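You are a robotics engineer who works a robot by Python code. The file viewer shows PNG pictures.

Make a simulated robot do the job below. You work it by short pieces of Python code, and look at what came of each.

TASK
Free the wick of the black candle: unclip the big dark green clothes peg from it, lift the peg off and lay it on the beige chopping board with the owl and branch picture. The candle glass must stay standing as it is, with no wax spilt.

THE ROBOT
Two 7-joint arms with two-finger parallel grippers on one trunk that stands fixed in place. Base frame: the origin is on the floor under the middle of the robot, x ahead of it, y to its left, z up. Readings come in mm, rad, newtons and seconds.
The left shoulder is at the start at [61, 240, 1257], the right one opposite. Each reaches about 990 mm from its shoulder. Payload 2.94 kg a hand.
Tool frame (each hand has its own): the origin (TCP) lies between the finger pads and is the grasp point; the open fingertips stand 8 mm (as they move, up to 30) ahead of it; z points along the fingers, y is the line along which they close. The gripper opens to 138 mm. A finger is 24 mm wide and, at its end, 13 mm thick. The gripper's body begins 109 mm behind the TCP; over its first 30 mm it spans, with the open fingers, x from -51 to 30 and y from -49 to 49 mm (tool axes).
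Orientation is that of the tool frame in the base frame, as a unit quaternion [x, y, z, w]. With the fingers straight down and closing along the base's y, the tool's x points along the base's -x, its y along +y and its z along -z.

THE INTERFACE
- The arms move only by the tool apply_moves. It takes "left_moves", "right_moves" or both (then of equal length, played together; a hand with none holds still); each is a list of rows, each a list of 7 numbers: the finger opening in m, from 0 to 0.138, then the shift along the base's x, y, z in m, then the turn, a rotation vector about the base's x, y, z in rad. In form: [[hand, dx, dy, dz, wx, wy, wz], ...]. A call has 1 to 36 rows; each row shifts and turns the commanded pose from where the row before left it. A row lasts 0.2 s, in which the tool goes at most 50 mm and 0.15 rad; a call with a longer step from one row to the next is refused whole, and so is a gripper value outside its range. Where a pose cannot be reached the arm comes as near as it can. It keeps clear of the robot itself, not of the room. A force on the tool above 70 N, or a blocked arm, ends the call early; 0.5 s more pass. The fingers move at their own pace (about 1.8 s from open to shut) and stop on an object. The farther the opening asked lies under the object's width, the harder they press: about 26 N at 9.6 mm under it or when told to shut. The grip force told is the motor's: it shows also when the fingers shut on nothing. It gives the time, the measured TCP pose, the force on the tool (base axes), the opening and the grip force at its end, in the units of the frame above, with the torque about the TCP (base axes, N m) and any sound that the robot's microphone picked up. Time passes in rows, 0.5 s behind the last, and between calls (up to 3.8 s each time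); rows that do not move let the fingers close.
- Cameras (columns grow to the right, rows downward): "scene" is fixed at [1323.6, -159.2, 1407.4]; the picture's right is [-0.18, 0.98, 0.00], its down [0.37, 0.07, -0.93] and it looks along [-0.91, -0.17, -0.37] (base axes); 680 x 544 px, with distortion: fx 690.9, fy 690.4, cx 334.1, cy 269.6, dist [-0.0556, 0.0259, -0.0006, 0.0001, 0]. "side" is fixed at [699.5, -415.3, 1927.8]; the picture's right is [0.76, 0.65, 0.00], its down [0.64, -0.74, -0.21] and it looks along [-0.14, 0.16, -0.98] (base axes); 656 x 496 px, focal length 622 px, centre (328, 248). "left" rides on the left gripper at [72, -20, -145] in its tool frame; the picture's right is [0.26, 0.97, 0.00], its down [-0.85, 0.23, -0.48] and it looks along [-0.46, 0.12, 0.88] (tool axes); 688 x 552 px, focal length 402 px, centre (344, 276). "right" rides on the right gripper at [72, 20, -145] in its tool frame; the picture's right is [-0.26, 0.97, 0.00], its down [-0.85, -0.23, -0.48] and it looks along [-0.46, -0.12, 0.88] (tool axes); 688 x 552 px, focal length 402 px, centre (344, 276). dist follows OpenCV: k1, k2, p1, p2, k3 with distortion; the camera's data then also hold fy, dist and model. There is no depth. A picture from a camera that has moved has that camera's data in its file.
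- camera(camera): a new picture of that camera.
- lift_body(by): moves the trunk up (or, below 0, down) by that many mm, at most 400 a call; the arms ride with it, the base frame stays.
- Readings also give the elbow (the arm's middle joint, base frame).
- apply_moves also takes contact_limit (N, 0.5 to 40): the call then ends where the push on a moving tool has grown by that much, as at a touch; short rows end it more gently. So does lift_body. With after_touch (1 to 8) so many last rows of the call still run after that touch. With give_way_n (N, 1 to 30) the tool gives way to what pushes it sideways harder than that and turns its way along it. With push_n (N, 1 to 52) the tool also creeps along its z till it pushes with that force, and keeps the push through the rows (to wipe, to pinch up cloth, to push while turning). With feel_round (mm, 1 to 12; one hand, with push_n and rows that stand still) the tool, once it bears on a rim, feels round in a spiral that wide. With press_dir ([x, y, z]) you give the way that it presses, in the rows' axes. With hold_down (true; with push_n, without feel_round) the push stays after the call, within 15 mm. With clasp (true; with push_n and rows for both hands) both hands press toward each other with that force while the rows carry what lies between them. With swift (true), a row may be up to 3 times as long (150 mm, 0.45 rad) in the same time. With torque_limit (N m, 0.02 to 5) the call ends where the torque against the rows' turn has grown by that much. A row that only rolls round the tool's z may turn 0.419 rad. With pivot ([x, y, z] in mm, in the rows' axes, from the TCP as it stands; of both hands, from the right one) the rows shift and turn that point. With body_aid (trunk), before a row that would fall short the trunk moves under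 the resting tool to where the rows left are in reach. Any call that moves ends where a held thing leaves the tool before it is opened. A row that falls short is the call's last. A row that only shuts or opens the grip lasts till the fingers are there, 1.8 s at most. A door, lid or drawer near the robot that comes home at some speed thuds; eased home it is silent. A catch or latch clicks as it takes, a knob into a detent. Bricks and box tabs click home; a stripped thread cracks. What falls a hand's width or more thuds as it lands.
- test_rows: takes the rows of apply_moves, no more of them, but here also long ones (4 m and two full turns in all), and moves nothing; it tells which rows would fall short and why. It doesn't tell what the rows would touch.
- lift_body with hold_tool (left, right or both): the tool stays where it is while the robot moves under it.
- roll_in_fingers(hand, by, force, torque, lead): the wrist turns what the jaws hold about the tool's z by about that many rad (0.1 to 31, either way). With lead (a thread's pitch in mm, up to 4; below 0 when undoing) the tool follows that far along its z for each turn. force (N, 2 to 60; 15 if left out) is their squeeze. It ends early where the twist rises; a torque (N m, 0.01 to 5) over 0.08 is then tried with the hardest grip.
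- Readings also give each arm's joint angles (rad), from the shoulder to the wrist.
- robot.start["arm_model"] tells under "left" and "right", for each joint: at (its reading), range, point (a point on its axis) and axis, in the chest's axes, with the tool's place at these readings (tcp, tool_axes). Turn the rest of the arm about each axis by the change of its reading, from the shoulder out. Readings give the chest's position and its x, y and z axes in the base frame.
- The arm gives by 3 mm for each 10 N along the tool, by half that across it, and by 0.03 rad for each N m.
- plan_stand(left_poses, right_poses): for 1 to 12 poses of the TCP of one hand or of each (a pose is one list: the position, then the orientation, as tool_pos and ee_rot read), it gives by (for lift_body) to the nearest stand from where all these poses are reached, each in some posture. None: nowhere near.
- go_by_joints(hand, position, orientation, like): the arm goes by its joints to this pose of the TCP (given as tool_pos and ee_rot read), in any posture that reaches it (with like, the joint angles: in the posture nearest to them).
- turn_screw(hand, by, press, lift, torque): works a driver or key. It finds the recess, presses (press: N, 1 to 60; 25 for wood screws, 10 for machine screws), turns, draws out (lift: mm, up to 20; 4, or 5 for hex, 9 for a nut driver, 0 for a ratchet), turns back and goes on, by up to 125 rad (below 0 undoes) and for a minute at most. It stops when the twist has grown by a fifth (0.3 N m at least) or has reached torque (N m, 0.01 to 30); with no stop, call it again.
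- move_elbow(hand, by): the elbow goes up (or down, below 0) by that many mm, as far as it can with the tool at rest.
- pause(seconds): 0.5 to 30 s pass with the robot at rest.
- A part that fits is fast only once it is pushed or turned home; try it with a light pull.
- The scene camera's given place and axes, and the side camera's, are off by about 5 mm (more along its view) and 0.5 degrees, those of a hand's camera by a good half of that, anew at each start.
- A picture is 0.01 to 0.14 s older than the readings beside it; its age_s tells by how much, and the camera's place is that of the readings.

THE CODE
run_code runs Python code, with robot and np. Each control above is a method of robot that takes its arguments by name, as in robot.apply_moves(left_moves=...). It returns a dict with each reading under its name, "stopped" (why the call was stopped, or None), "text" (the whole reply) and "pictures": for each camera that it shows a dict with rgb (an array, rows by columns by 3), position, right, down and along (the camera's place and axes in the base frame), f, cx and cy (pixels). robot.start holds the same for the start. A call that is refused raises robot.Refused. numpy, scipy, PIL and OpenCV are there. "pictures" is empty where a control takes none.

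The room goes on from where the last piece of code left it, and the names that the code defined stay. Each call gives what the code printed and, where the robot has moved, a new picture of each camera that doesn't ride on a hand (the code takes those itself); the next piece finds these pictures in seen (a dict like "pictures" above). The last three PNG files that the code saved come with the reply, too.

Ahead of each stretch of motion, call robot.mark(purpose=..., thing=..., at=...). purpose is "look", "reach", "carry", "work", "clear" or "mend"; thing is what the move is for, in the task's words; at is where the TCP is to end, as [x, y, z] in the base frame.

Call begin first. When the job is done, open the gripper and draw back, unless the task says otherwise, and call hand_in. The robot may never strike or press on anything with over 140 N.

Request:
begin()

```text
The code runs in /workdir/runs/start0.
time: 0.0
left_tool_pos: [611.0, -44.6, 1316.9]
left_ee_rot: [-0.001, 1.0, 0.0, 0.001]
left_wrist_force: [-0.1, 0.5, -0.2]
left_torque: [0.0, 0.01, -0.01]
left_opening: 138.0
left_gripper_force: 0.1
left_joint angles: [2.033, 0.422, -1.016, 1.037, 1.819, -2.011, 1.169]
left_elbow: [400.1, 204.7, 1416.3]
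right_tool_pos: [357.5, -481.1, 1143.6]
right_ee_rot: [-0.001, 1.0, 0.0, 0.001]
right_wrist_force: [0.4, 0.4, -0.2]
right_torque: [-0.03, -0.01, 0.0]
right_opening: 137.8
right_gripper_force: 0.0
right_joint angles: [0.604, 2.286, -0.428, 2.248, 2.217, -1.34, 0.433]
right_elbow: [7.6, -540.9, 1462.2]
trunk travel left (down, up): [-400.0, 334.0]
chest position: [20.4, -0.3, 1229.6]
chest axes: [[0.9984, 0.0, -0.0565], [0.0, 1.0, 0.0004], [0.0565, -0.0004, 0.9984]]
at 0 s; pictures: scene, side
```

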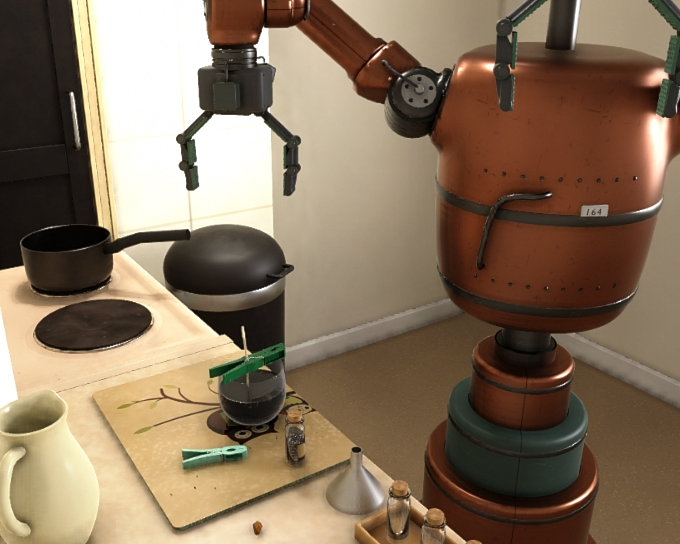

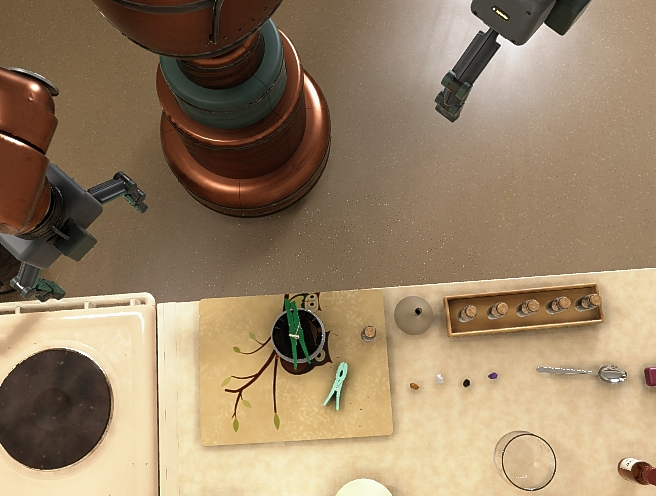

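```python
import cv2
from PIL import Image
print(robot.start.keys())
P=robot.start['pictures']
for k,v in P.items():
    print(k,{a:b for a,b in v.items() if a!='rgb'})
def crop(pic,box,s,name):
    im=Image.fromarray(np.asarray(pic['rgb']).astype(np.uint8)).crop(box)
    im=im.resize((int(im.width*s),int(im.height*s)),Image.BICUBIC); im.save(name)
crop(P['scene'],(170,310,330,480),6,'a.png')
crop(P['side'],(250,275,390,425),7,'b.png')
r=robot.camera(camera='right')
print({a:b for a,b in r['pictures']['right'].items() if a!='rgb'})
Image.fromarray(r['pictures']['right']['rgb']).save('c.png')
print(robot.start['arm_model'])
```

```text
dict_keys(['stopped', 'text', 'time', 'left_tool_pos', 'left_ee_rot', 'left_wrist_force', 'left_torque', 'left_opening', 'left_gripper_force', 'left_joint angles', 'left_elbow', 'right_tool_pos', 'right_ee_rot', 'right_wrist_force', 'right_torque', 'right_opening', 'right_gripper_force', 'right_joint angles', 'right_elbow', 'trunk travel left (down, up)', 'chest position', 'chest axes', 'pictures', 'arm_model'])
scene {'position': array([1323.6, -159.2, 1407.4]), 'right': array([-0.1791,  0.9838,  0.    ]), 'down': array([ 0.3679,  0.067 , -0.9274]), 'along': array([-0.9124, -0.1661, -0.374 ]), 'f': 690.9, 'cx': 334.1, 'cy': 269.6, 'fy': 690.4, 'dist': array([-0.0556,  0.0259, -0.0006,  0.0001,  0.    ]), 'model': 'radial', 'age_s': 0.103}
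right {'position': array([ 287. , -462.1, 1289.4]), 'right': array([0.2618, 0.9652, 0.0027]), 'down': array([ 0.849 , -0.2316,  0.4749]), 'along': array([ 0.4589, -0.122 , -0.8801]), 'f': 401.6, 'cx': 344.0, 'cy': 276.0, 'age_s': 0.048}
left {'position': array([ 538. ,  -64.2, 1459.3]), 'right': array([-0.2642,  0.9645, -0.001 ]), 'down': array([0.8481, 0.2328, 0.476 ]), 'along': array([ 0.4593,  0.1249, -0.8795]), 'f': 401.6, 'cx': 344.0, 'cy': 276.0, 'age_s': 0.024}
side {'position': array([ 699.5, -415.3, 1927.8]), 'right': array([0.7557, 0.6549, 0.    ]), 'down': array([ 0.6403, -0.7389, -0.2098]), 'along': array([-0.1374,  0.1586, -0.9777]), 'f': 621.6, 'cx': 328.0, 'cy': 248.0, 'age_s': 0.098}
{'position': array([ 287. , -462.1, 1289.4]), 'right': array([0.2618, 0.9652, 0.0027]), 'down': array([ 0.849 , -0.2316,  0.4749]), 'along': array([ 0.4589, -0.122 , -0.8801]), 'f': 401.6, 'cx': 344.0, 'cy': 276.0, 'age_s': 0.048}
{'left': {'at': [2.03296, 0.42167, -1.01578, 1.03603, 1.81881, -2.0101, 1.16937], 'range': [[-1.15192, 2.96706], [-0.40143, 2.56563], [-2.56563, 2.56563], [0.03491, 2.51327], [-2.86234, 2.86234], [-2.00713, 2.00713], [-3.00197, 3.00197]], 'point': [[19.7, 175.4, 0.1], [39.2, 240.0, 30.2], [139.0, 238.4, 81.8], [367.3, 204.1, 209.8], [430.3, 127.1, 267.6], [568.0, -42.8, 375.6], [571.1, -42.9, 320.7]], 'axis': [[0.0001, -0.9554, -0.2952], [-0.4461, -0.2642, 0.8551], [-0.8884, 0.0147, -0.4589], [0.4364, -0.2836, -0.8539], [-0.33, 0.8325, -0.4451], [-0.9186, -0.3919, -0.0518], [-0.0566, 0.0006, 0.9984]], 'slides': [False, False, False, False, False, False, False], 'tcp': [582.6, -43.0, 119.0], 'tool_axes': [[-0.9984, -0.0011, -0.0566], [-0.0011, 1.0, -0.0007], [0.0566, -0.0006, -0.9984]]}, 'right': {'at': [0.60336, 2.28603, -0.42848, 2.24851, 2.21639,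 -1.33989, 0.43319], 'range': [[-1.15192, 2.96706], [-0.40143, 2.56563], [-2.56563, 2.56563], [0.03491, 2.51327], [-2.86234, 2.86234], [-2.00713, 2.00713], [-3.00197, 3.00197]], 'point': [[19.6, -174.5, 0.2], [32.0, -247.3, 3.9], [6.3, -334.4, 69.9], [-23.2, -540.9, 231.8], [89.3, -516.9, 231.4], [327.1, -480.3, 190.9], [330.2, -480.3, 136.0]], 'axis': [[-0.0001, -0.9552, 0.2959], [-0.8233, -0.1679, -0.5423], [-0.2291, -0.7758, 0.588], [-0.1304, 0.623, 0.7712], [0.8951, 0.4085, -0.1787], [0.4191, -0.9076, 0.024], [0.0565, -0.0003, -0.9984]], 'slides': [False, False, False, False, False, False, False], 'tcp': [341.7, -480.4, -65.6], 'tool_axes': [[-0.9984, 0.0, -0.0565], [0.0, 1.0, -0.0003], [0.0565, -0.0003, -0.9984]]}}
at 0 s; pictures: a.png, b.png, c.png
```

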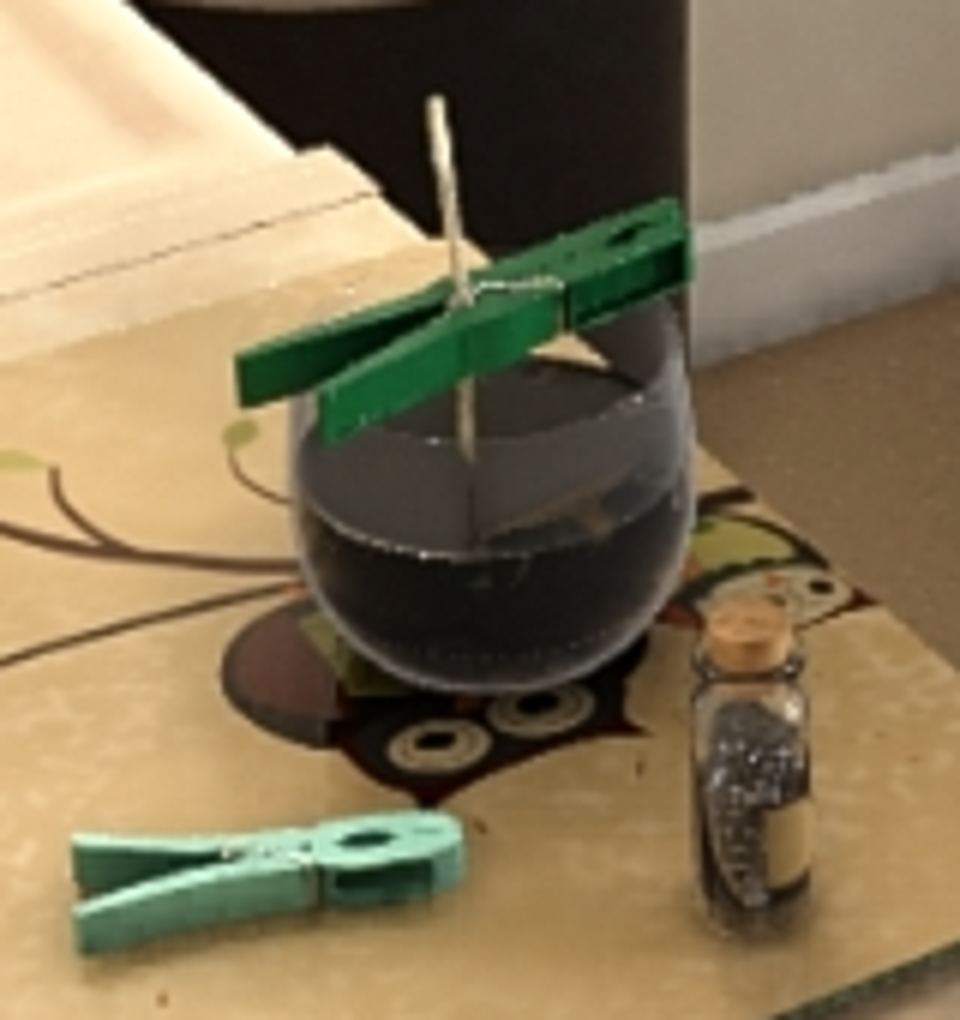

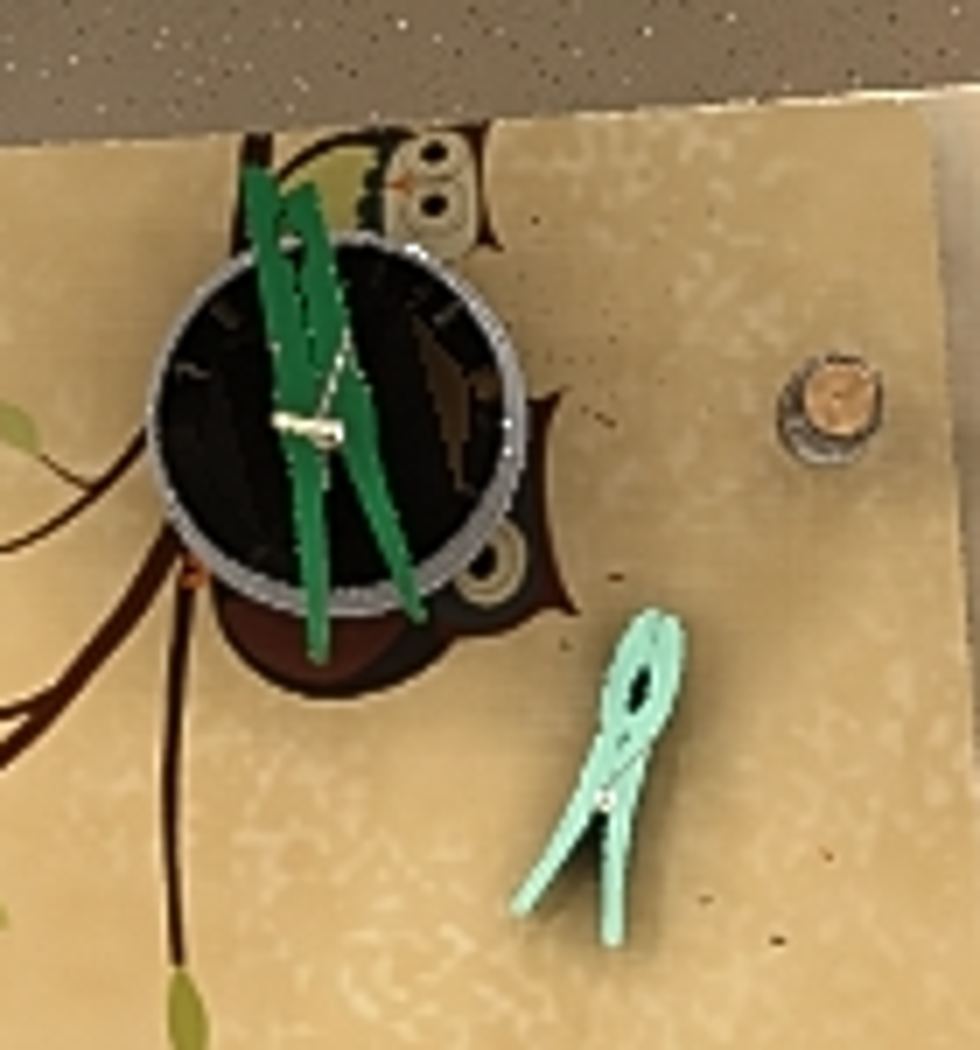

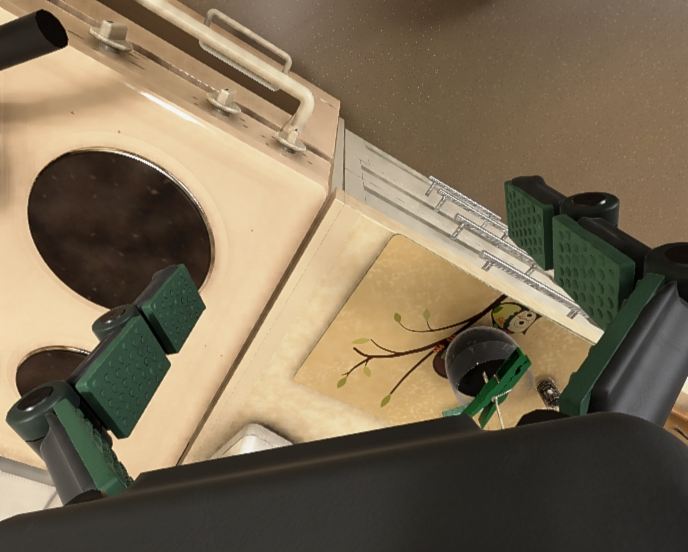

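```python
def ray(pic,u,v):
    if 'dist' in pic:
        K=np.array([[pic['f'],0,pic['cx']],[0,pic.get('fy',pic['f']),pic['cy']],[0,0,1]])
        x,y=cv2.undistortPoints(np.array([[[u,v]]],float),K,np.array(pic['dist']))[0,0]
    else:
        x=(u-pic['cx'])/pic['f'];y=(v-pic['cy'])/pic['f']
    d=np.array(pic['along'])+x*np.array(pic['right'])+y*np.array(pic['down'])
    return np.array(pic['position'],float),d/np.linalg.norm(d)
def proj(pic,p):
    q=np.array(p,float)-pic['position']
    z=q@pic['along'];x=q@pic['right']/z;y=q@pic['down']/z
    if 'dist' in pic:
        k1,k2,p1,p2,k3=pic['dist'];r2=x*x+y*y;s=1+k1*r2+k2*r2*r2+k3*r2**3
        x,y=x*s+2*p1*x*y+p2*(r2+2*x*x),y*s+p1*(r2+2*y*y)+2*p2*x*y
    return np.array([pic['cx']+pic['f']*x,pic['cy']+pic.get('fy',pic['f'])*y])
def tri(rs):
    A=np.zeros((3,3));b=np.zeros(3)
    for o,d in rs:
        M=np.eye(3)-np.outer(d,d);A+=M;b+=M@o
    p=np.linalg.solve(A,b)
    return p.round(1),[round(float(np.linalg.norm(np.cross(p-o,d))),1) for o,d in rs]
def onz(r,z):
    o,d=r;return o+d*(z-o[2])/d[2]
S=P['scene'];D=P['side'];R0=r['pictures']['right']
sc=lambda u,v:ray(S,170+u/6-.5,310+v/6-.5)
sd=lambda u,v:ray(D,250+u/7-.5,275+v/7-.5)
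for n,a,b in [('wicktop',(435,98),(278,420)),('coil',(462,297),(328,432)),('tailA',(238,355),(318,660)),('tailB',(325,388),(420,618)),('noseA',(672,198),(258,168)),('noseB',(690,222),(305,185)),('cork',(748,615),(838,395)),('lt tailA',(75,838),(518,910)),('lt tailB',(78,910),(612,942)),('lt coil',(232,853),(604,798))]:
    print(n,tri([sc(*a),sd(*b)]))
for n,a,b in [('c1',(93,394),(201,445)),('c2',(177,529),(394,435))]:
    print(n,tri([ray(S,*a),ray(D,*b)]))
crop(R0,(425,305,575,440),7,'a.png')
L0=robot.camera(camera='left')['pictures']['left']
Image.fromarray(L0['rgb']).save('b.png')
```

```text
wicktop (array([ 614.6, -401.3, 1035.9]), [0.9, 0.9])
coil (array([ 620.5, -395.8,  994.4]), [0.7, 0.7])
tailA (array([ 650.4, -432.7,  994.1]), [0.8, 0.8])
tailB (array([ 660.8, -411.7,  994.8]), [1.3, 1.3])
noseA (array([ 571.9, -363.9,  994.7]), [0.1, 0.1])
noseB (array([ 581.6, -358.8,  994.4]), [1.3, 1.3])
cork (array([ 697.8, -317.7,  978.6]), [0.1, 0.1])
lt tailA (array([ 717.1, -446.1,  925.4]), [0.5, 0.5])
lt tailB (array([ 737.5, -437.5,  925.2]), [0.6, 0.6])
lt coil (array([ 715.8, -415.1,  925.3]), [0.4, 0.4])
c1 (array([ 612.2, -616.6,  913.6]), [2.3, 2.3])
c2 (array([ 830.4, -408.2,  917.2]), [1.6, 1.6])
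at 0 s; pictures: a.png, b.png
```

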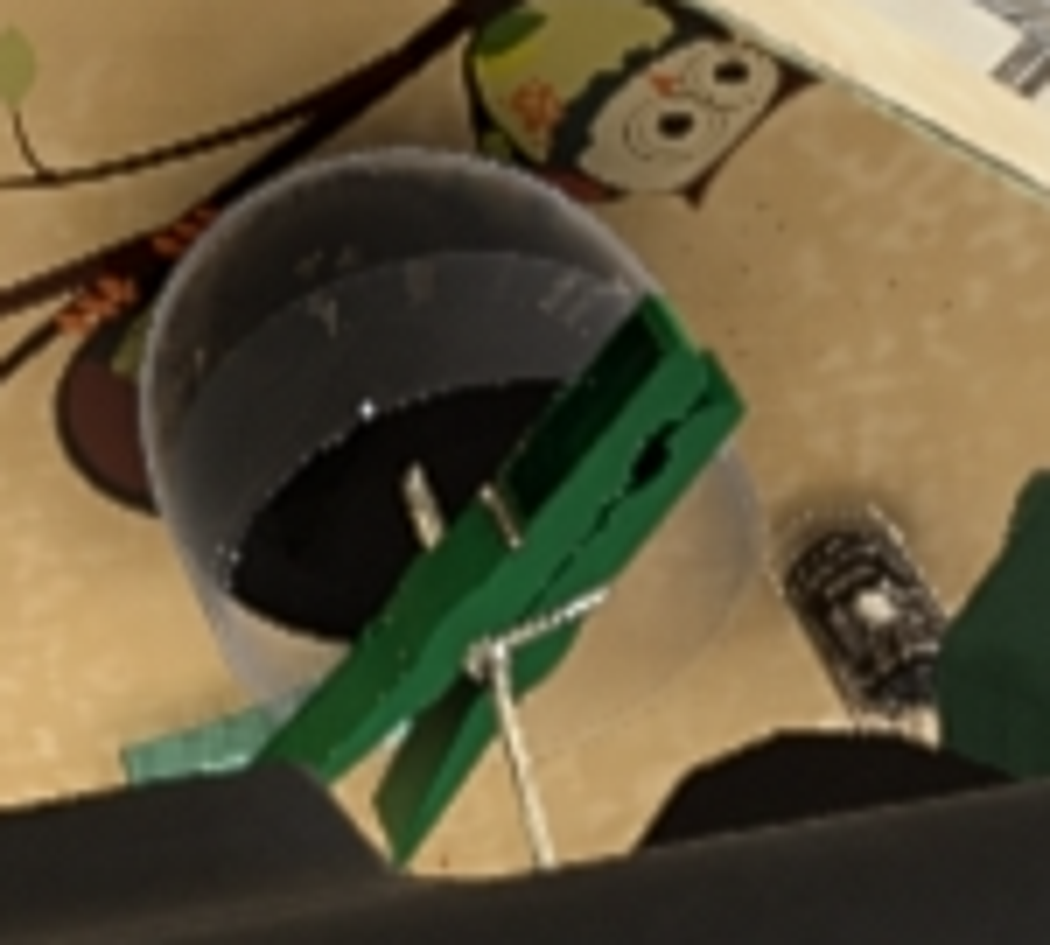

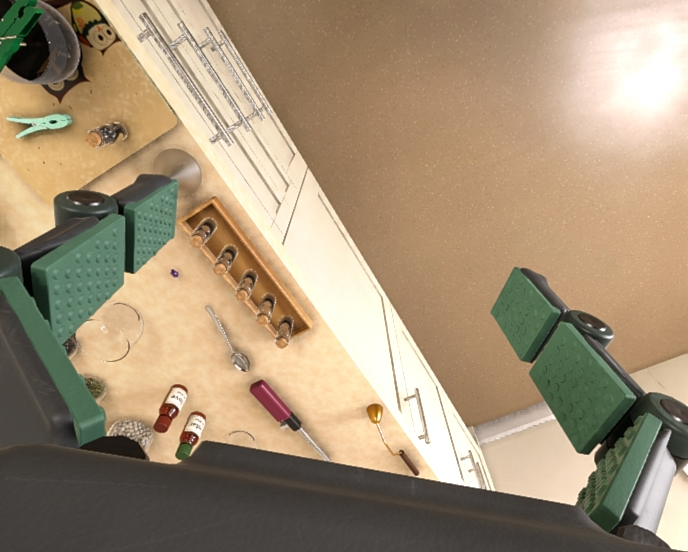

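```python
from scipy.spatial.transform import Rotation as Rot
Rdown=Rot.from_quat([0,1,0,0])
def ori(yaw): return Rot.from_rotvec([0,0,yaw])*Rdown
cmd={'p':np.array(robot.start['right_tool_pos'],float),'R':Rot.from_quat(robot.start['right_ee_rot']),'g':0.138}
def rows_to(p,R,g,n,via=None,g_ramp=False):
    p=np.array(p,float);p0=cmd['p'];w=(R*cmd['R'].inv()).as_rotvec()
    t=np.linspace(0,1,n+1);s=t*t*(3-2*t)
    if via is None: pts=p0+s[:,None]*(p-p0)
    else:
        C=[p0]+[np.array(v,float) for v in via]+[p]
        from math import comb
        m=len(C)-1
        pts=sum(comb(m,i)*((1-s)**(m-i)*s**i)[:,None]*C[i] for i in range(m+1))
    return [[float(g)]+list((pts[i+1]-pts[i])/1000)+list(w*(s[i+1]-s[i])) for i in range(n)]
def show(r):
    print({k:r[k] for k in r if k.startswith('right') or k in('stopped','time','sound')})
def go(p,R,g,n,via=None,**kw):
    rows=rows_to(p,R,g,n,via)
    r=robot.apply_moves(right_moves=rows,**kw)
    cmd.update(p=np.array(p,float),R=R,g=g)
    if r['stopped']: cmd['p']=np.array(r['right_tool_pos'],float)
    print(r['text']);return r
yaw=np.radians(-37.7)
print(robot.test_rows(right_moves=rows_to([650,-418,1085],ori(yaw),0.05,12))['text'])
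print(robot.plan_stand(right_poses=[[650,-418,1012]+list(ori(yaw).as_quat()),[650,-530,945]+list(ori(yaw).as_quat())])['text'])
for px in [(200,299),(383,289),(394,435),(201,445),(250,420),(243,360),(363,490)]:
    print(px,onz(ray(D,*px),915).round())
```

```text
every row is in reach
by: -100.0
(200, 299) [ 455. -453.  915.]
(383, 289) [ 671. -244.  915.]
(394, 435) [ 831. -410.  915.]
(201, 445) [ 613. -618.  915.]
(250, 420) [ 646. -540.  915.]
(243, 360) [ 574. -479.  915.]
(363, 490) [ 847. -503.  915.]
at 0 s; pictures: scene, side
```

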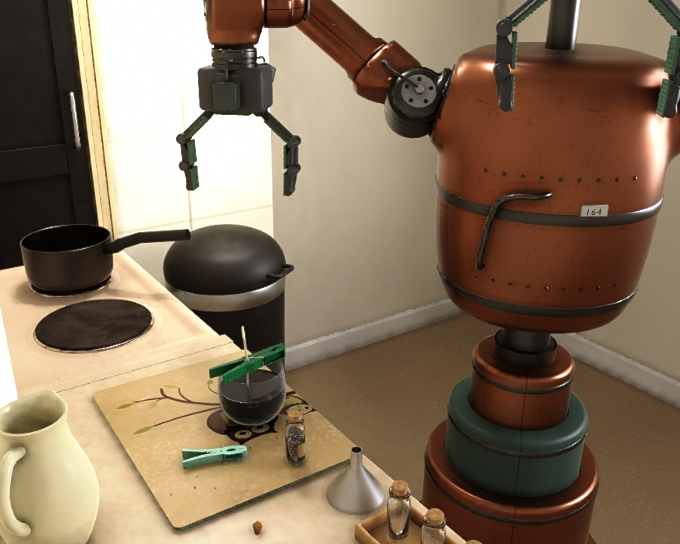

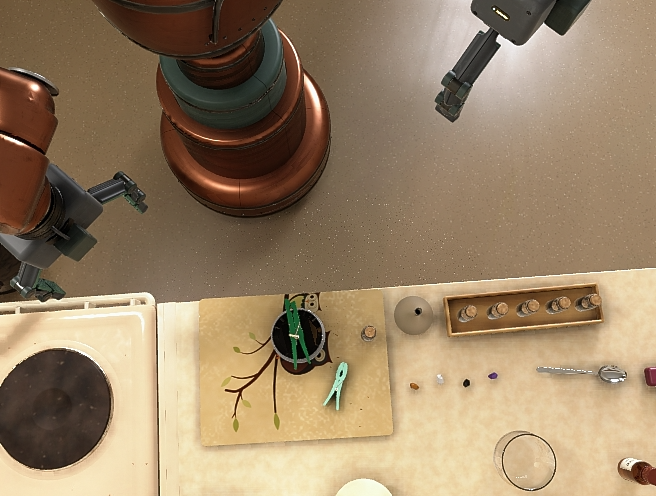

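```python
def test(path):
    rows=[];p=cmd['p'];R=cmd['R']
    for q,Q in path:
        q=np.array(q,float);rows.append([0.05]+list((q-p)/1000)+list((Q*R.inv()).as_rotvec()));p=q;R=Q
    return robot.test_rows(right_moves=rows)['text']
O=ori(yaw)
base=[([650,-418,1085],O),([650,-418,1010],O),([650,-418,1085],O)]
print(test(base))
for px in [(250,420),(245,400),(240,385),(235,378)]:
    q=onz(ray(D,*px),915)
    print(px,q.round(),test(base+[([q[0],q[1],1050],O),([q[0],q[1],940],O)]))
    print(robot.plan_stand(right_poses=[[650,-418,1012]+list(O.as_quat()),[q[0],q[1],940]+list(O.as_quat())])['text'])
```

```text
every row is in reach
(250, 420) [ 646. -540.  915.] every row is in reach
by: -200.0
(245, 400) [ 619. -523.  915.] every row is in reach
by: -100.0
(240, 385) [ 597. -511.  915.] every row is in reach
by: -100.0
(235, 378) [ 584. -508.  915.] every row is in reach
by: -100.0
at 0 s; pictures: scene, side
```

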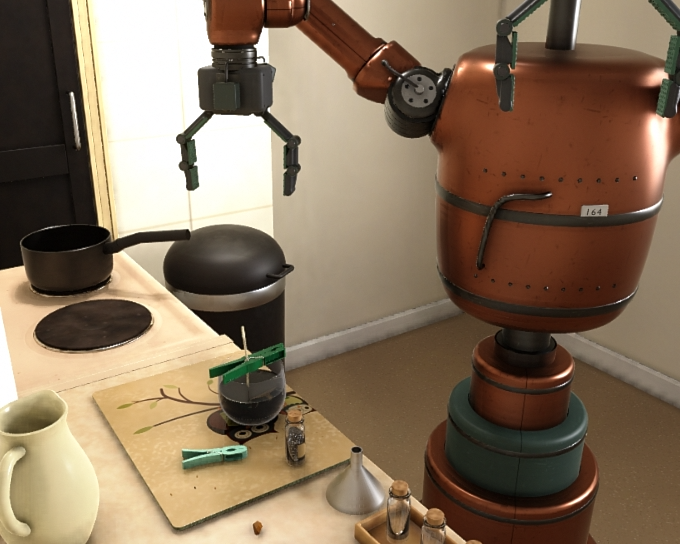

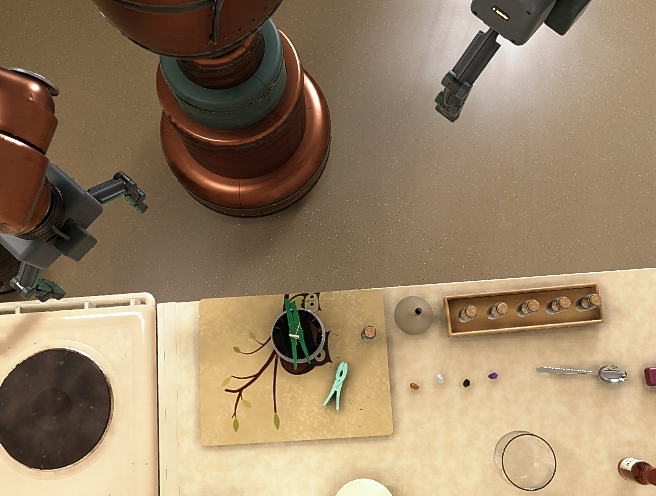

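```python
robot.mark(purpose='reach',thing='big dark green clothes peg',at=[652,-419.5,1070])
r=go([652,-419.5,1070],O,0.044,14,via=[[630,-425,1135]])
R1=robot.camera(camera='right')['pictures']['right']
S1=robot.camera(camera='scene')['pictures']['scene']
st1=r
Image.fromarray(R1['rgb']).save('a.png')
crop(S1,(170,240,330,440),5,'b.png')
```

```text
time: 3.8
left_tool_pos: [610.8, -44.5, 1317.0]
left_ee_rot: [-0.001, 1.0, 0.0, 0.001]
left_wrist_force: [0.6, 0.0, 0.2]
left_torque: [0.01, 0.03, -0.02]
left_opening: 138.0
left_gripper_force: 0.0
left_joint angles: [2.03, 0.421, -1.012, 1.04, 1.815, -2.011, 1.171]
left_elbow: [400.1, 204.7, 1416.3]
right_tool_pos: [652.0, -419.4, 1069.1]
right_ee_rot: [0.322, 0.947, 0.0, -0.004]
right_wrist_force: [-0.6, 0.8, -0.4]
right_torque: [0.01, -0.04, 0.02]
right_opening: 43.3
right_gripper_force: 0.0
right_joint angles: [1.286, 1.18, -0.916, 1.477, 1.578, -1.777, 1.225]
right_elbow: [317.4, -519.4, 1259.6]
right joints allow a turn about the tool's z of: [1.745, -4.189]
trunk travel left (down, up): [-400.0, 334.0]
chest position: [20.6, 0.1, 1230.3]
chest axes: [[0.9984, 0.0, -0.0561], [0.0, 1.0, 0.0003], [0.0561, -0.0003, 0.9984]]
at 4 s; pictures: scene, side, a.png, b.png
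```

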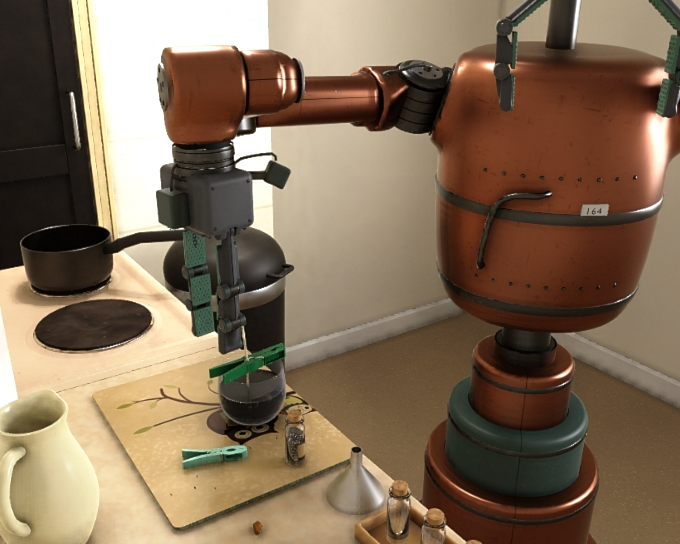

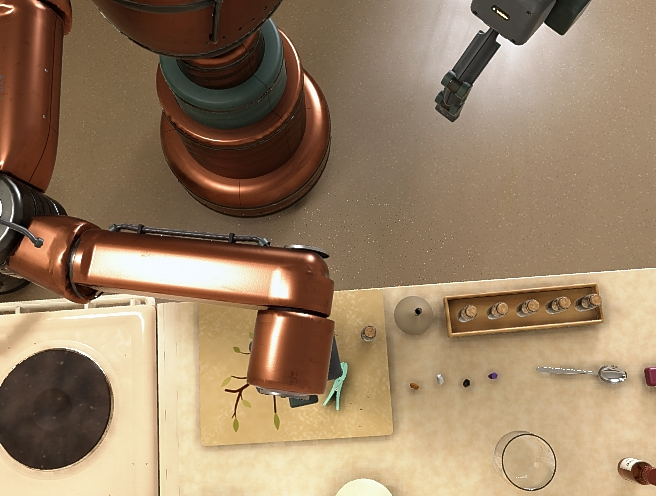

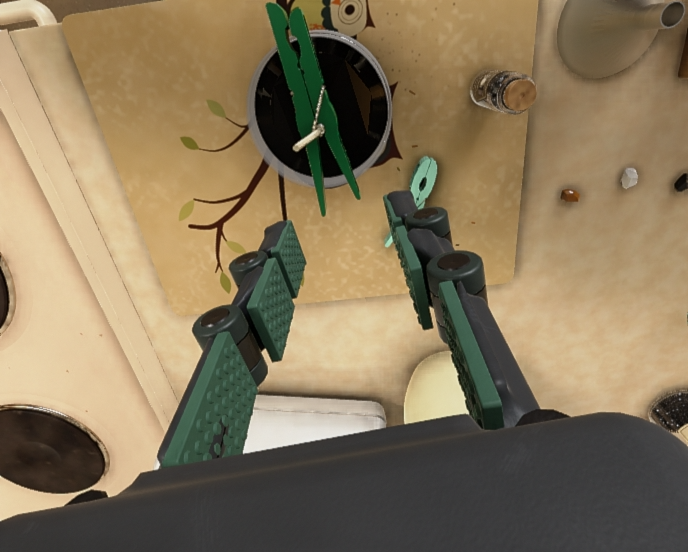

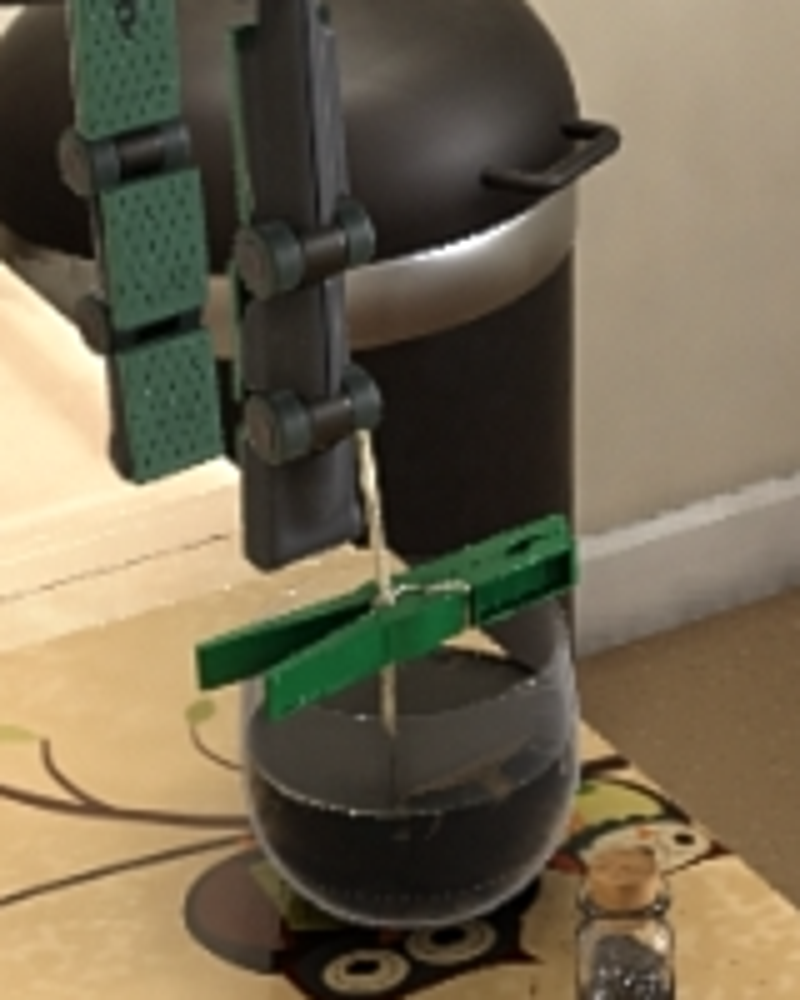

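```python
crop(R1,(235,0,425,230),5,'a.png')
crop(R1,(260,170,440,310),6,'b.png')
crop(R1,(285,75,355,165),12,'c.png')
```

```text
at 4 s; pictures: a.png, b.png, c.png
```

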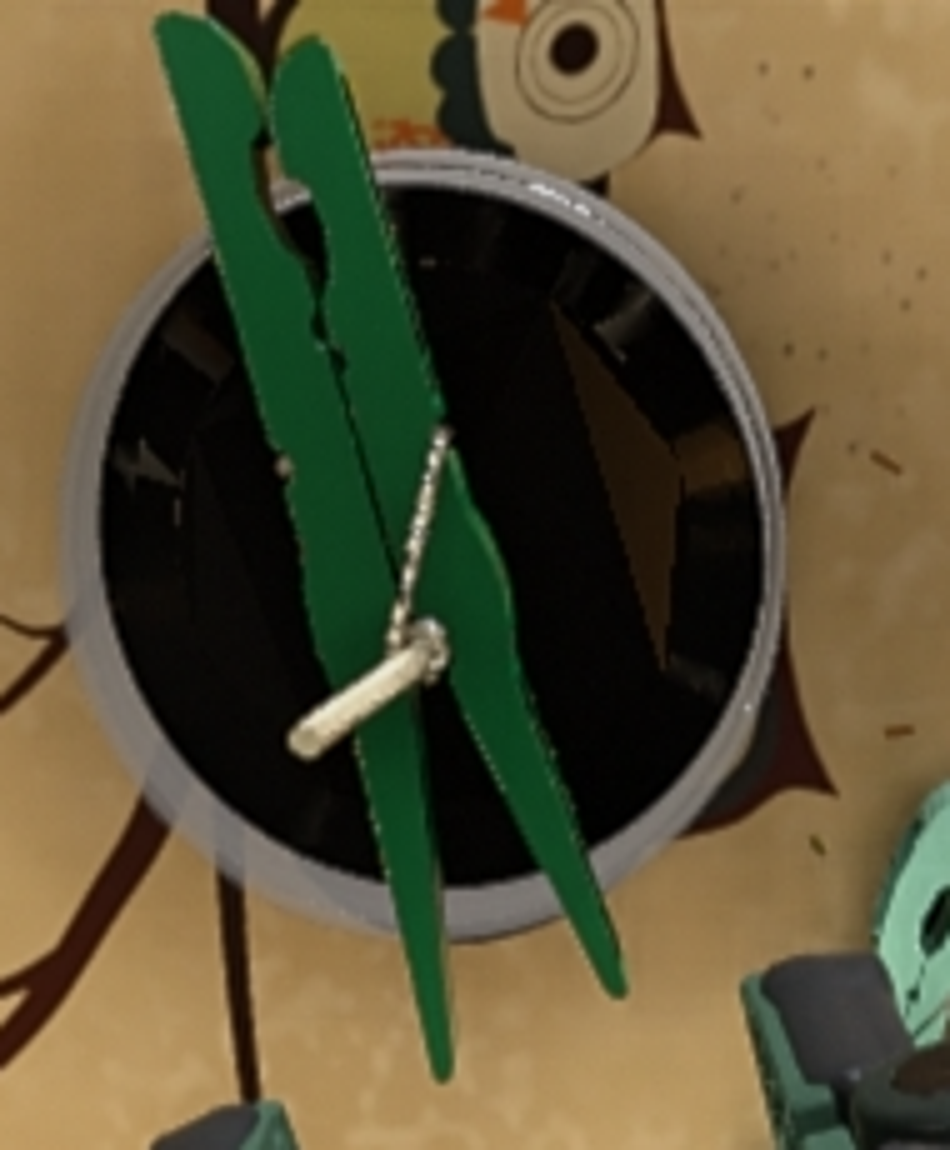

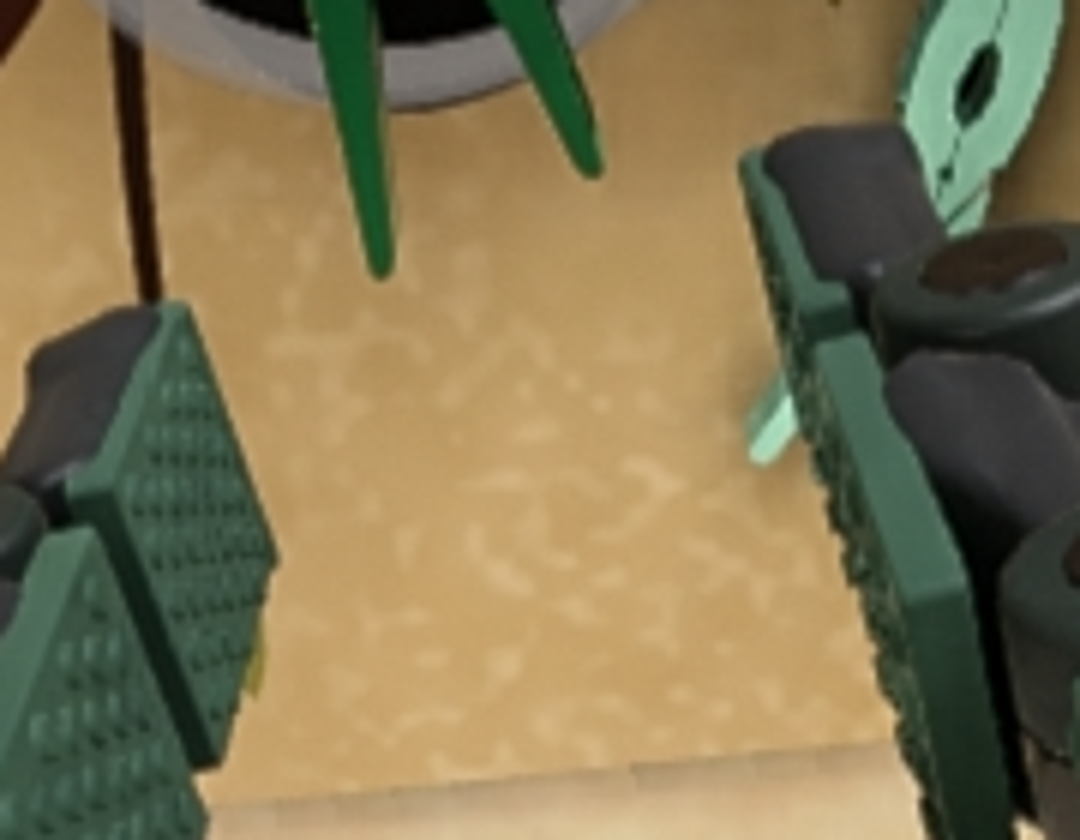

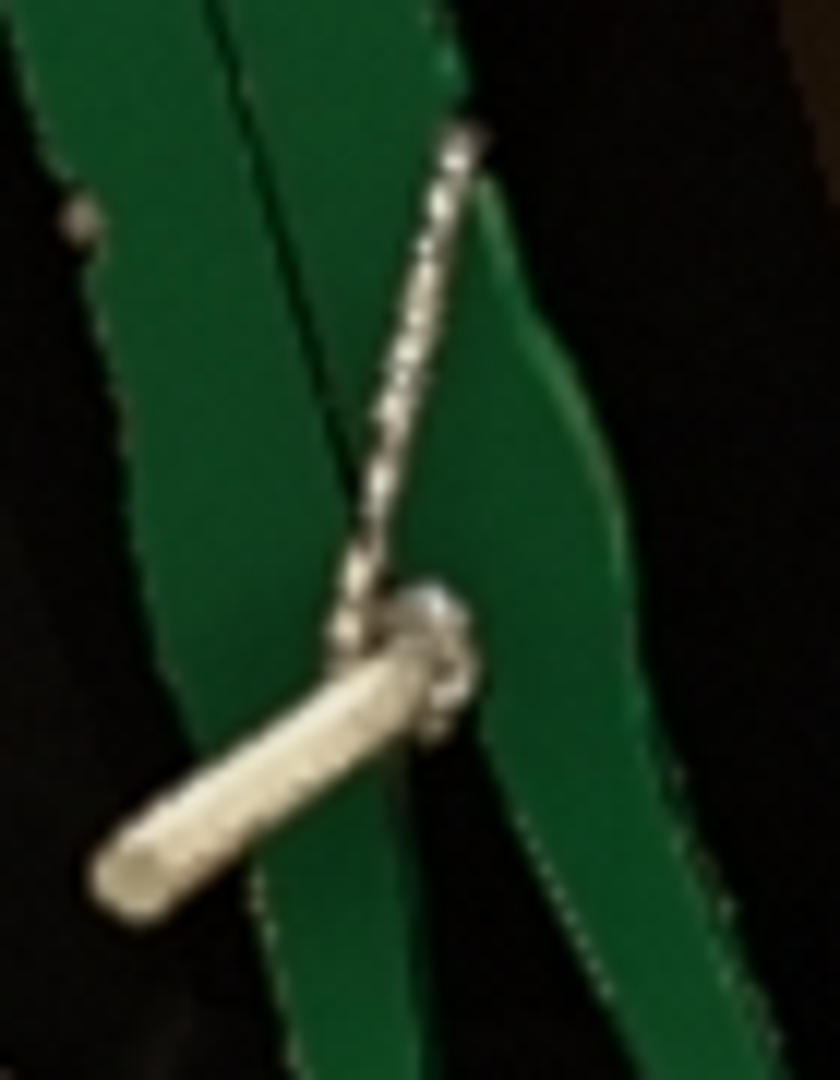

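```python
Tp=np.array(st1['right_tool_pos']);TR=Rot.from_quat(st1['right_ee_rot'])
tf=lambda p:TR.inv().apply(np.array(p)-Tp).round(1)
ha=lambda u,v:ray(R1,235+u/5-.5,v/5-.5)
hb=lambda u,v:ray(R1,260+u/6-.5,170+v/6-.5)
s1=lambda u,v:ray(S1,170+u/5-.5,240+v/5-.5)
h0=lambda u,v:ray(R0,425+u/7-.5,305+v/7-.5)
for n,a,b in [('tip near',(185,305),(222,455)),('tip far',(278,555),(137,482)),('pad top near',(110,492),(208,330)),('pad top far',(222,765),(120,355))]:
    p,e=tri([hb(*a),s1(*b)]);print(n,p,e,tf(p))
for n,a,y in [('L near',(185,305),-21.65),('L far',(278,555),-21.65),('R near',(741,160),21.65)]:
    o,d=hb(*a);o=TR.inv().apply(o-Tp);d=TR.inv().apply(d)
    print(n,[ (o+d*(z-o[2])/d[2]).round(1) for z in (26,28,30)])
pts={}
for n,a,b,c in [('wicktop',(435,98),(278,420),(305,742)),('coil',(462,297),(328,432),(420,652)),('tailA',(238,355),(318,660),(442,1080)),('tailB',(325,388),(420,618),(620,995)),('noseA',(672,198),(258,168),(165,18)),('noseB',(690,222),(305,185),(315,37))]:
    p,e=tri([sc(*a),ha(*c)]);p3,e3=tri([sc(*a),sd(*b),ha(*c)]);pts[n]=p
    print(n,p,e,tf(p),p3,e3, onz(ha(*c),994).round(1))
for n,a,c in [('coil',(490,655),(420,652)),('noseA',(700,352),(165,18)),('noseB',(745,405),(315,37)),('tailB',(400,868),(620,995))]:
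    print(n,tri([h0(*a),ha(*c)]))
```

```text
tip near [ 629.7 -429.8 1034.4] [0.6, 0.6] [ 11.1 -21.7  34.8]
tip far [ 648.1 -443.7 1035. ] [1.0, 1.0] [-12.  -21.6  34.1]
pad top near [ 629.5 -431.4 1066.9] [0.3, 0.3] [ 10.5 -23.2   2.3]
pad top far [ 647.7 -445.3 1067.3] [1.1, 1.1] [-12.4 -23.1   1.8]
L near [array([ 14.4, -19.3,  26. ]), array([ 13.8, -19.7,  28. ]), array([ 13.1, -20.2,  30. ])]
L far [array([ -7.5, -18.9,  26. ]), array([ -8.4, -19.4,  28. ]), array([ -9.3, -19.8,  30. ])]
R near [array([14.4, 23.6, 26. ]), array([13.7, 23.6, 28. ]), array([13.1, 23.7, 30. ])]
wicktop [ 613.  -400.4 1035.1] [0.5, 0.5] [42.2 -8.6 34.3] [ 613.7 -400.9 1035.1] [0.5, 1.6, 1.3] [ 613.5 -408.8  994. ]
coil [ 618.2 -394.9  993.2] [0.9, 0.9] [41.2 -1.  76.2] [ 619.2 -395.3  993.3] [0.4, 1.8, 1.8] [ 617.9 -394.   994. ]
tailA [ 647.7 -432.1  992.4] [0.9, 0.9] [ -4.9 -12.5  76.7] [ 649.  -432.5  992.5] [0.8, 2.0, 1.9] [ 647.3 -430.6  994. ]
tailB [ 657.7 -411.   993.1] [0.5, 0.5] [ 0.  10.3 76. ] [ 659.2 -411.5  993.2] [0.9, 2.4, 1.9] [ 657.4 -410.3  994. ]
noseA [ 567.2 -364.1  992.3] [0.9, 0.9] [100.3  -7.7  77.6] [ 569.6 -363.8  993.8] [0.6, 2.1, 2.5] [ 567.3 -363.2  994. ]
noseB [ 579.3 -357.   993.7] [1.0, 1.0] [95.1  5.3 76.1] [ 580.4 -358.   994. ] [0.2, 2.6, 2.3] [ 579.  -356.1  994. ]
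coil (array([ 617.9, -393.9,  991.4]), [0.5, 0.5])
noseA (array([ 567. , -362.5,  993.6]), [0.7, 0.7])
noseB (array([ 578.8, -356. ,  992.5]), [0.0, 0.0])
tailB (array([ 657.8, -410.7,  991.9]), [0.0, 0.0])
at 4 s; pictures: none, as the robot has not moved
```

```python
ax=np.array([-np.cos(yaw),-np.sin(yaw),0]);ay=np.array([-np.sin(yaw),np.cos(yaw),0])
lf=lambda p:np.array([(p-Tp)@ax,(p-Tp)@ay,p[2]]).round(1)
print('fingers',[lf(onz(hb(*a),1034.7)) for a in [(185,305),(278,555),(741,160)]])
print('A outer',[lf(onz(ha(*a),992.8)) for a in [(155,25),(310,610),(320,655),(355,735),(380,850),(430,1075)]])
print('B outer',[lf(onz(ha(*a),992.8)) for a in [(328,42),(515,620),(520,680),(570,810),(628,985)]])
print('axis',[lf(onz(ha(*a),992.8)) for a in [(268,105),(345,400),(420,652)]])
print('inner',[lf(onz(ha(*a),992.8)) for a in [(455,1070),(608,992)]])
for n,b in [('tailA',(243,408)),('tailB',(328,445))]:
    o,d=sc(*b);p=pts[n];t=((p-o)[:2]@d[:2])/(d[:2]@d[:2]);print(n,'bottom',(o+t*d).round(1))
print('rim',[lf(onz(ha(*a),981)) for a in [(480,885),(490,940),(400,150),(400,185),(100,520),(785,520),(760,520)]])
# board height by the same camera pair
for n,a,b in [('leaf1',(122,406),(186,210)),('leaf2',(140,430),(225,281)),('c2',(177,529),(514,281))]:
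    print(n,tri([ray(S,*a),ray(R1,*b)]))
```

```text
fingers [array([  11.8,  -21.4, 1034.7]), array([ -11. ,  -20.9, 1034.7]), array([  12. ,   23.6, 1034.7])]
A outer [array([101.3,  -8.6, 992.8]), array([ 49.3, -10.7, 992.8]), array([ 44.8, -11.1, 992.8]), array([ 36.1, -10. , 992.8]), array([ 23.7, -11. , 992.8]), array([ -2.6, -13.1, 992.8])]
B outer [array([ 95.9,   6.4, 992.8]), array([ 42.8,   9.7, 992.8]), array([ 36.9,   8.6, 992.8]), array([ 22.5,  10.2, 992.8]), array([  1.9,  11.6, 992.8])]
axis [array([ 9.270e+01, -5.000e-01,  9.928e+02]), array([ 67.1,  -1.2, 992.8]), array([ 4.240e+01, -8.000e-01,  9.928e+02])]
inner [array([ -2.7, -10.2, 992.8]), array([  1.7,   9.2, 992.8])]
tailA bottom [ 647.9 -432.7  980.6]
tailB bottom [ 657.9 -411.6  980.5]
rim [array([ 14.4,  -2.7, 981. ]), array([  7.8,  -3.3, 981. ]), array([ 86.9,   9.8, 981. ]), array([ 84. ,   8.9, 981. ]), array([ 62.8, -31.4, 981. ]), array([ 43.7,  39.8, 981. ]), array([ 44.4,  37.2, 981. ])]
leaf1 (array([ 570.4, -572.5,  863.1]), [26.0, 26.0])
leaf2 (array([ 629. , -555.9,  885.3]), [14.5, 14.5])
c2 (array([ 826.1, -406.6,  913.3]), [1.9, 1.9])
at 4 s; pictures: none, as the robot has not moved
```

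```python
G=cmd['p']-1.9*ay-0.5*ax+[0,0,-51.5]
robot.mark(purpose='reach',thing='big dark green clothes peg',at=list(G))
r=go(G,O,0.044,8,contact_limit=3)
st2=r
R2=robot.camera(camera='right')['pictures']['right']
S2=robot.camera(camera='scene')['pictures']['scene']
crop(R2,(220,0,450,300),4,'a.png')
crop(S2,(190,310,310,440),8,'b.png')
```

```text
time: 6.8
left_tool_pos: [610.7, -44.6, 1317.1]
left_ee_rot: [-0.001, 1.0, 0.0, 0.001]
left_wrist_force: [0.1, -0.2, 0.2]
left_torque: [0.0, 0.01, 0.02]
left_opening: 138.0
left_gripper_force: 0.0
left_joint angles: [2.03, 0.421, -1.012, 1.04, 1.815, -2.011, 1.171]
left_elbow: [400.1, 204.7, 1416.3]
right_tool_pos: [652.5, -421.0, 1018.6]
right_ee_rot: [0.322, 0.947, 0.0, -0.004]
right_wrist_force: [-0.1, -0.2, 0.8]
right_torque: [0.02, -0.01, 0.02]
right_opening: 43.3
right_gripper_force: 0.2
right_joint angles: [1.206, 1.168, -0.93, 1.497, 1.538, -1.7, 1.225]
right_elbow: [314.7, -525.5, 1235.1]
right joints allow a turn about the tool's z of: [1.745, -4.189]
trunk travel left (down, up): [-400.0, 334.0]
chest position: [20.5, 0.1, 1230.3]
chest axes: [[0.9984, 0.0, -0.056], [0.0, 1.0, 0.0004], [0.056, -0.0004, 0.9984]]
at 7 s; pictures: scene, side, a.png, b.png
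```

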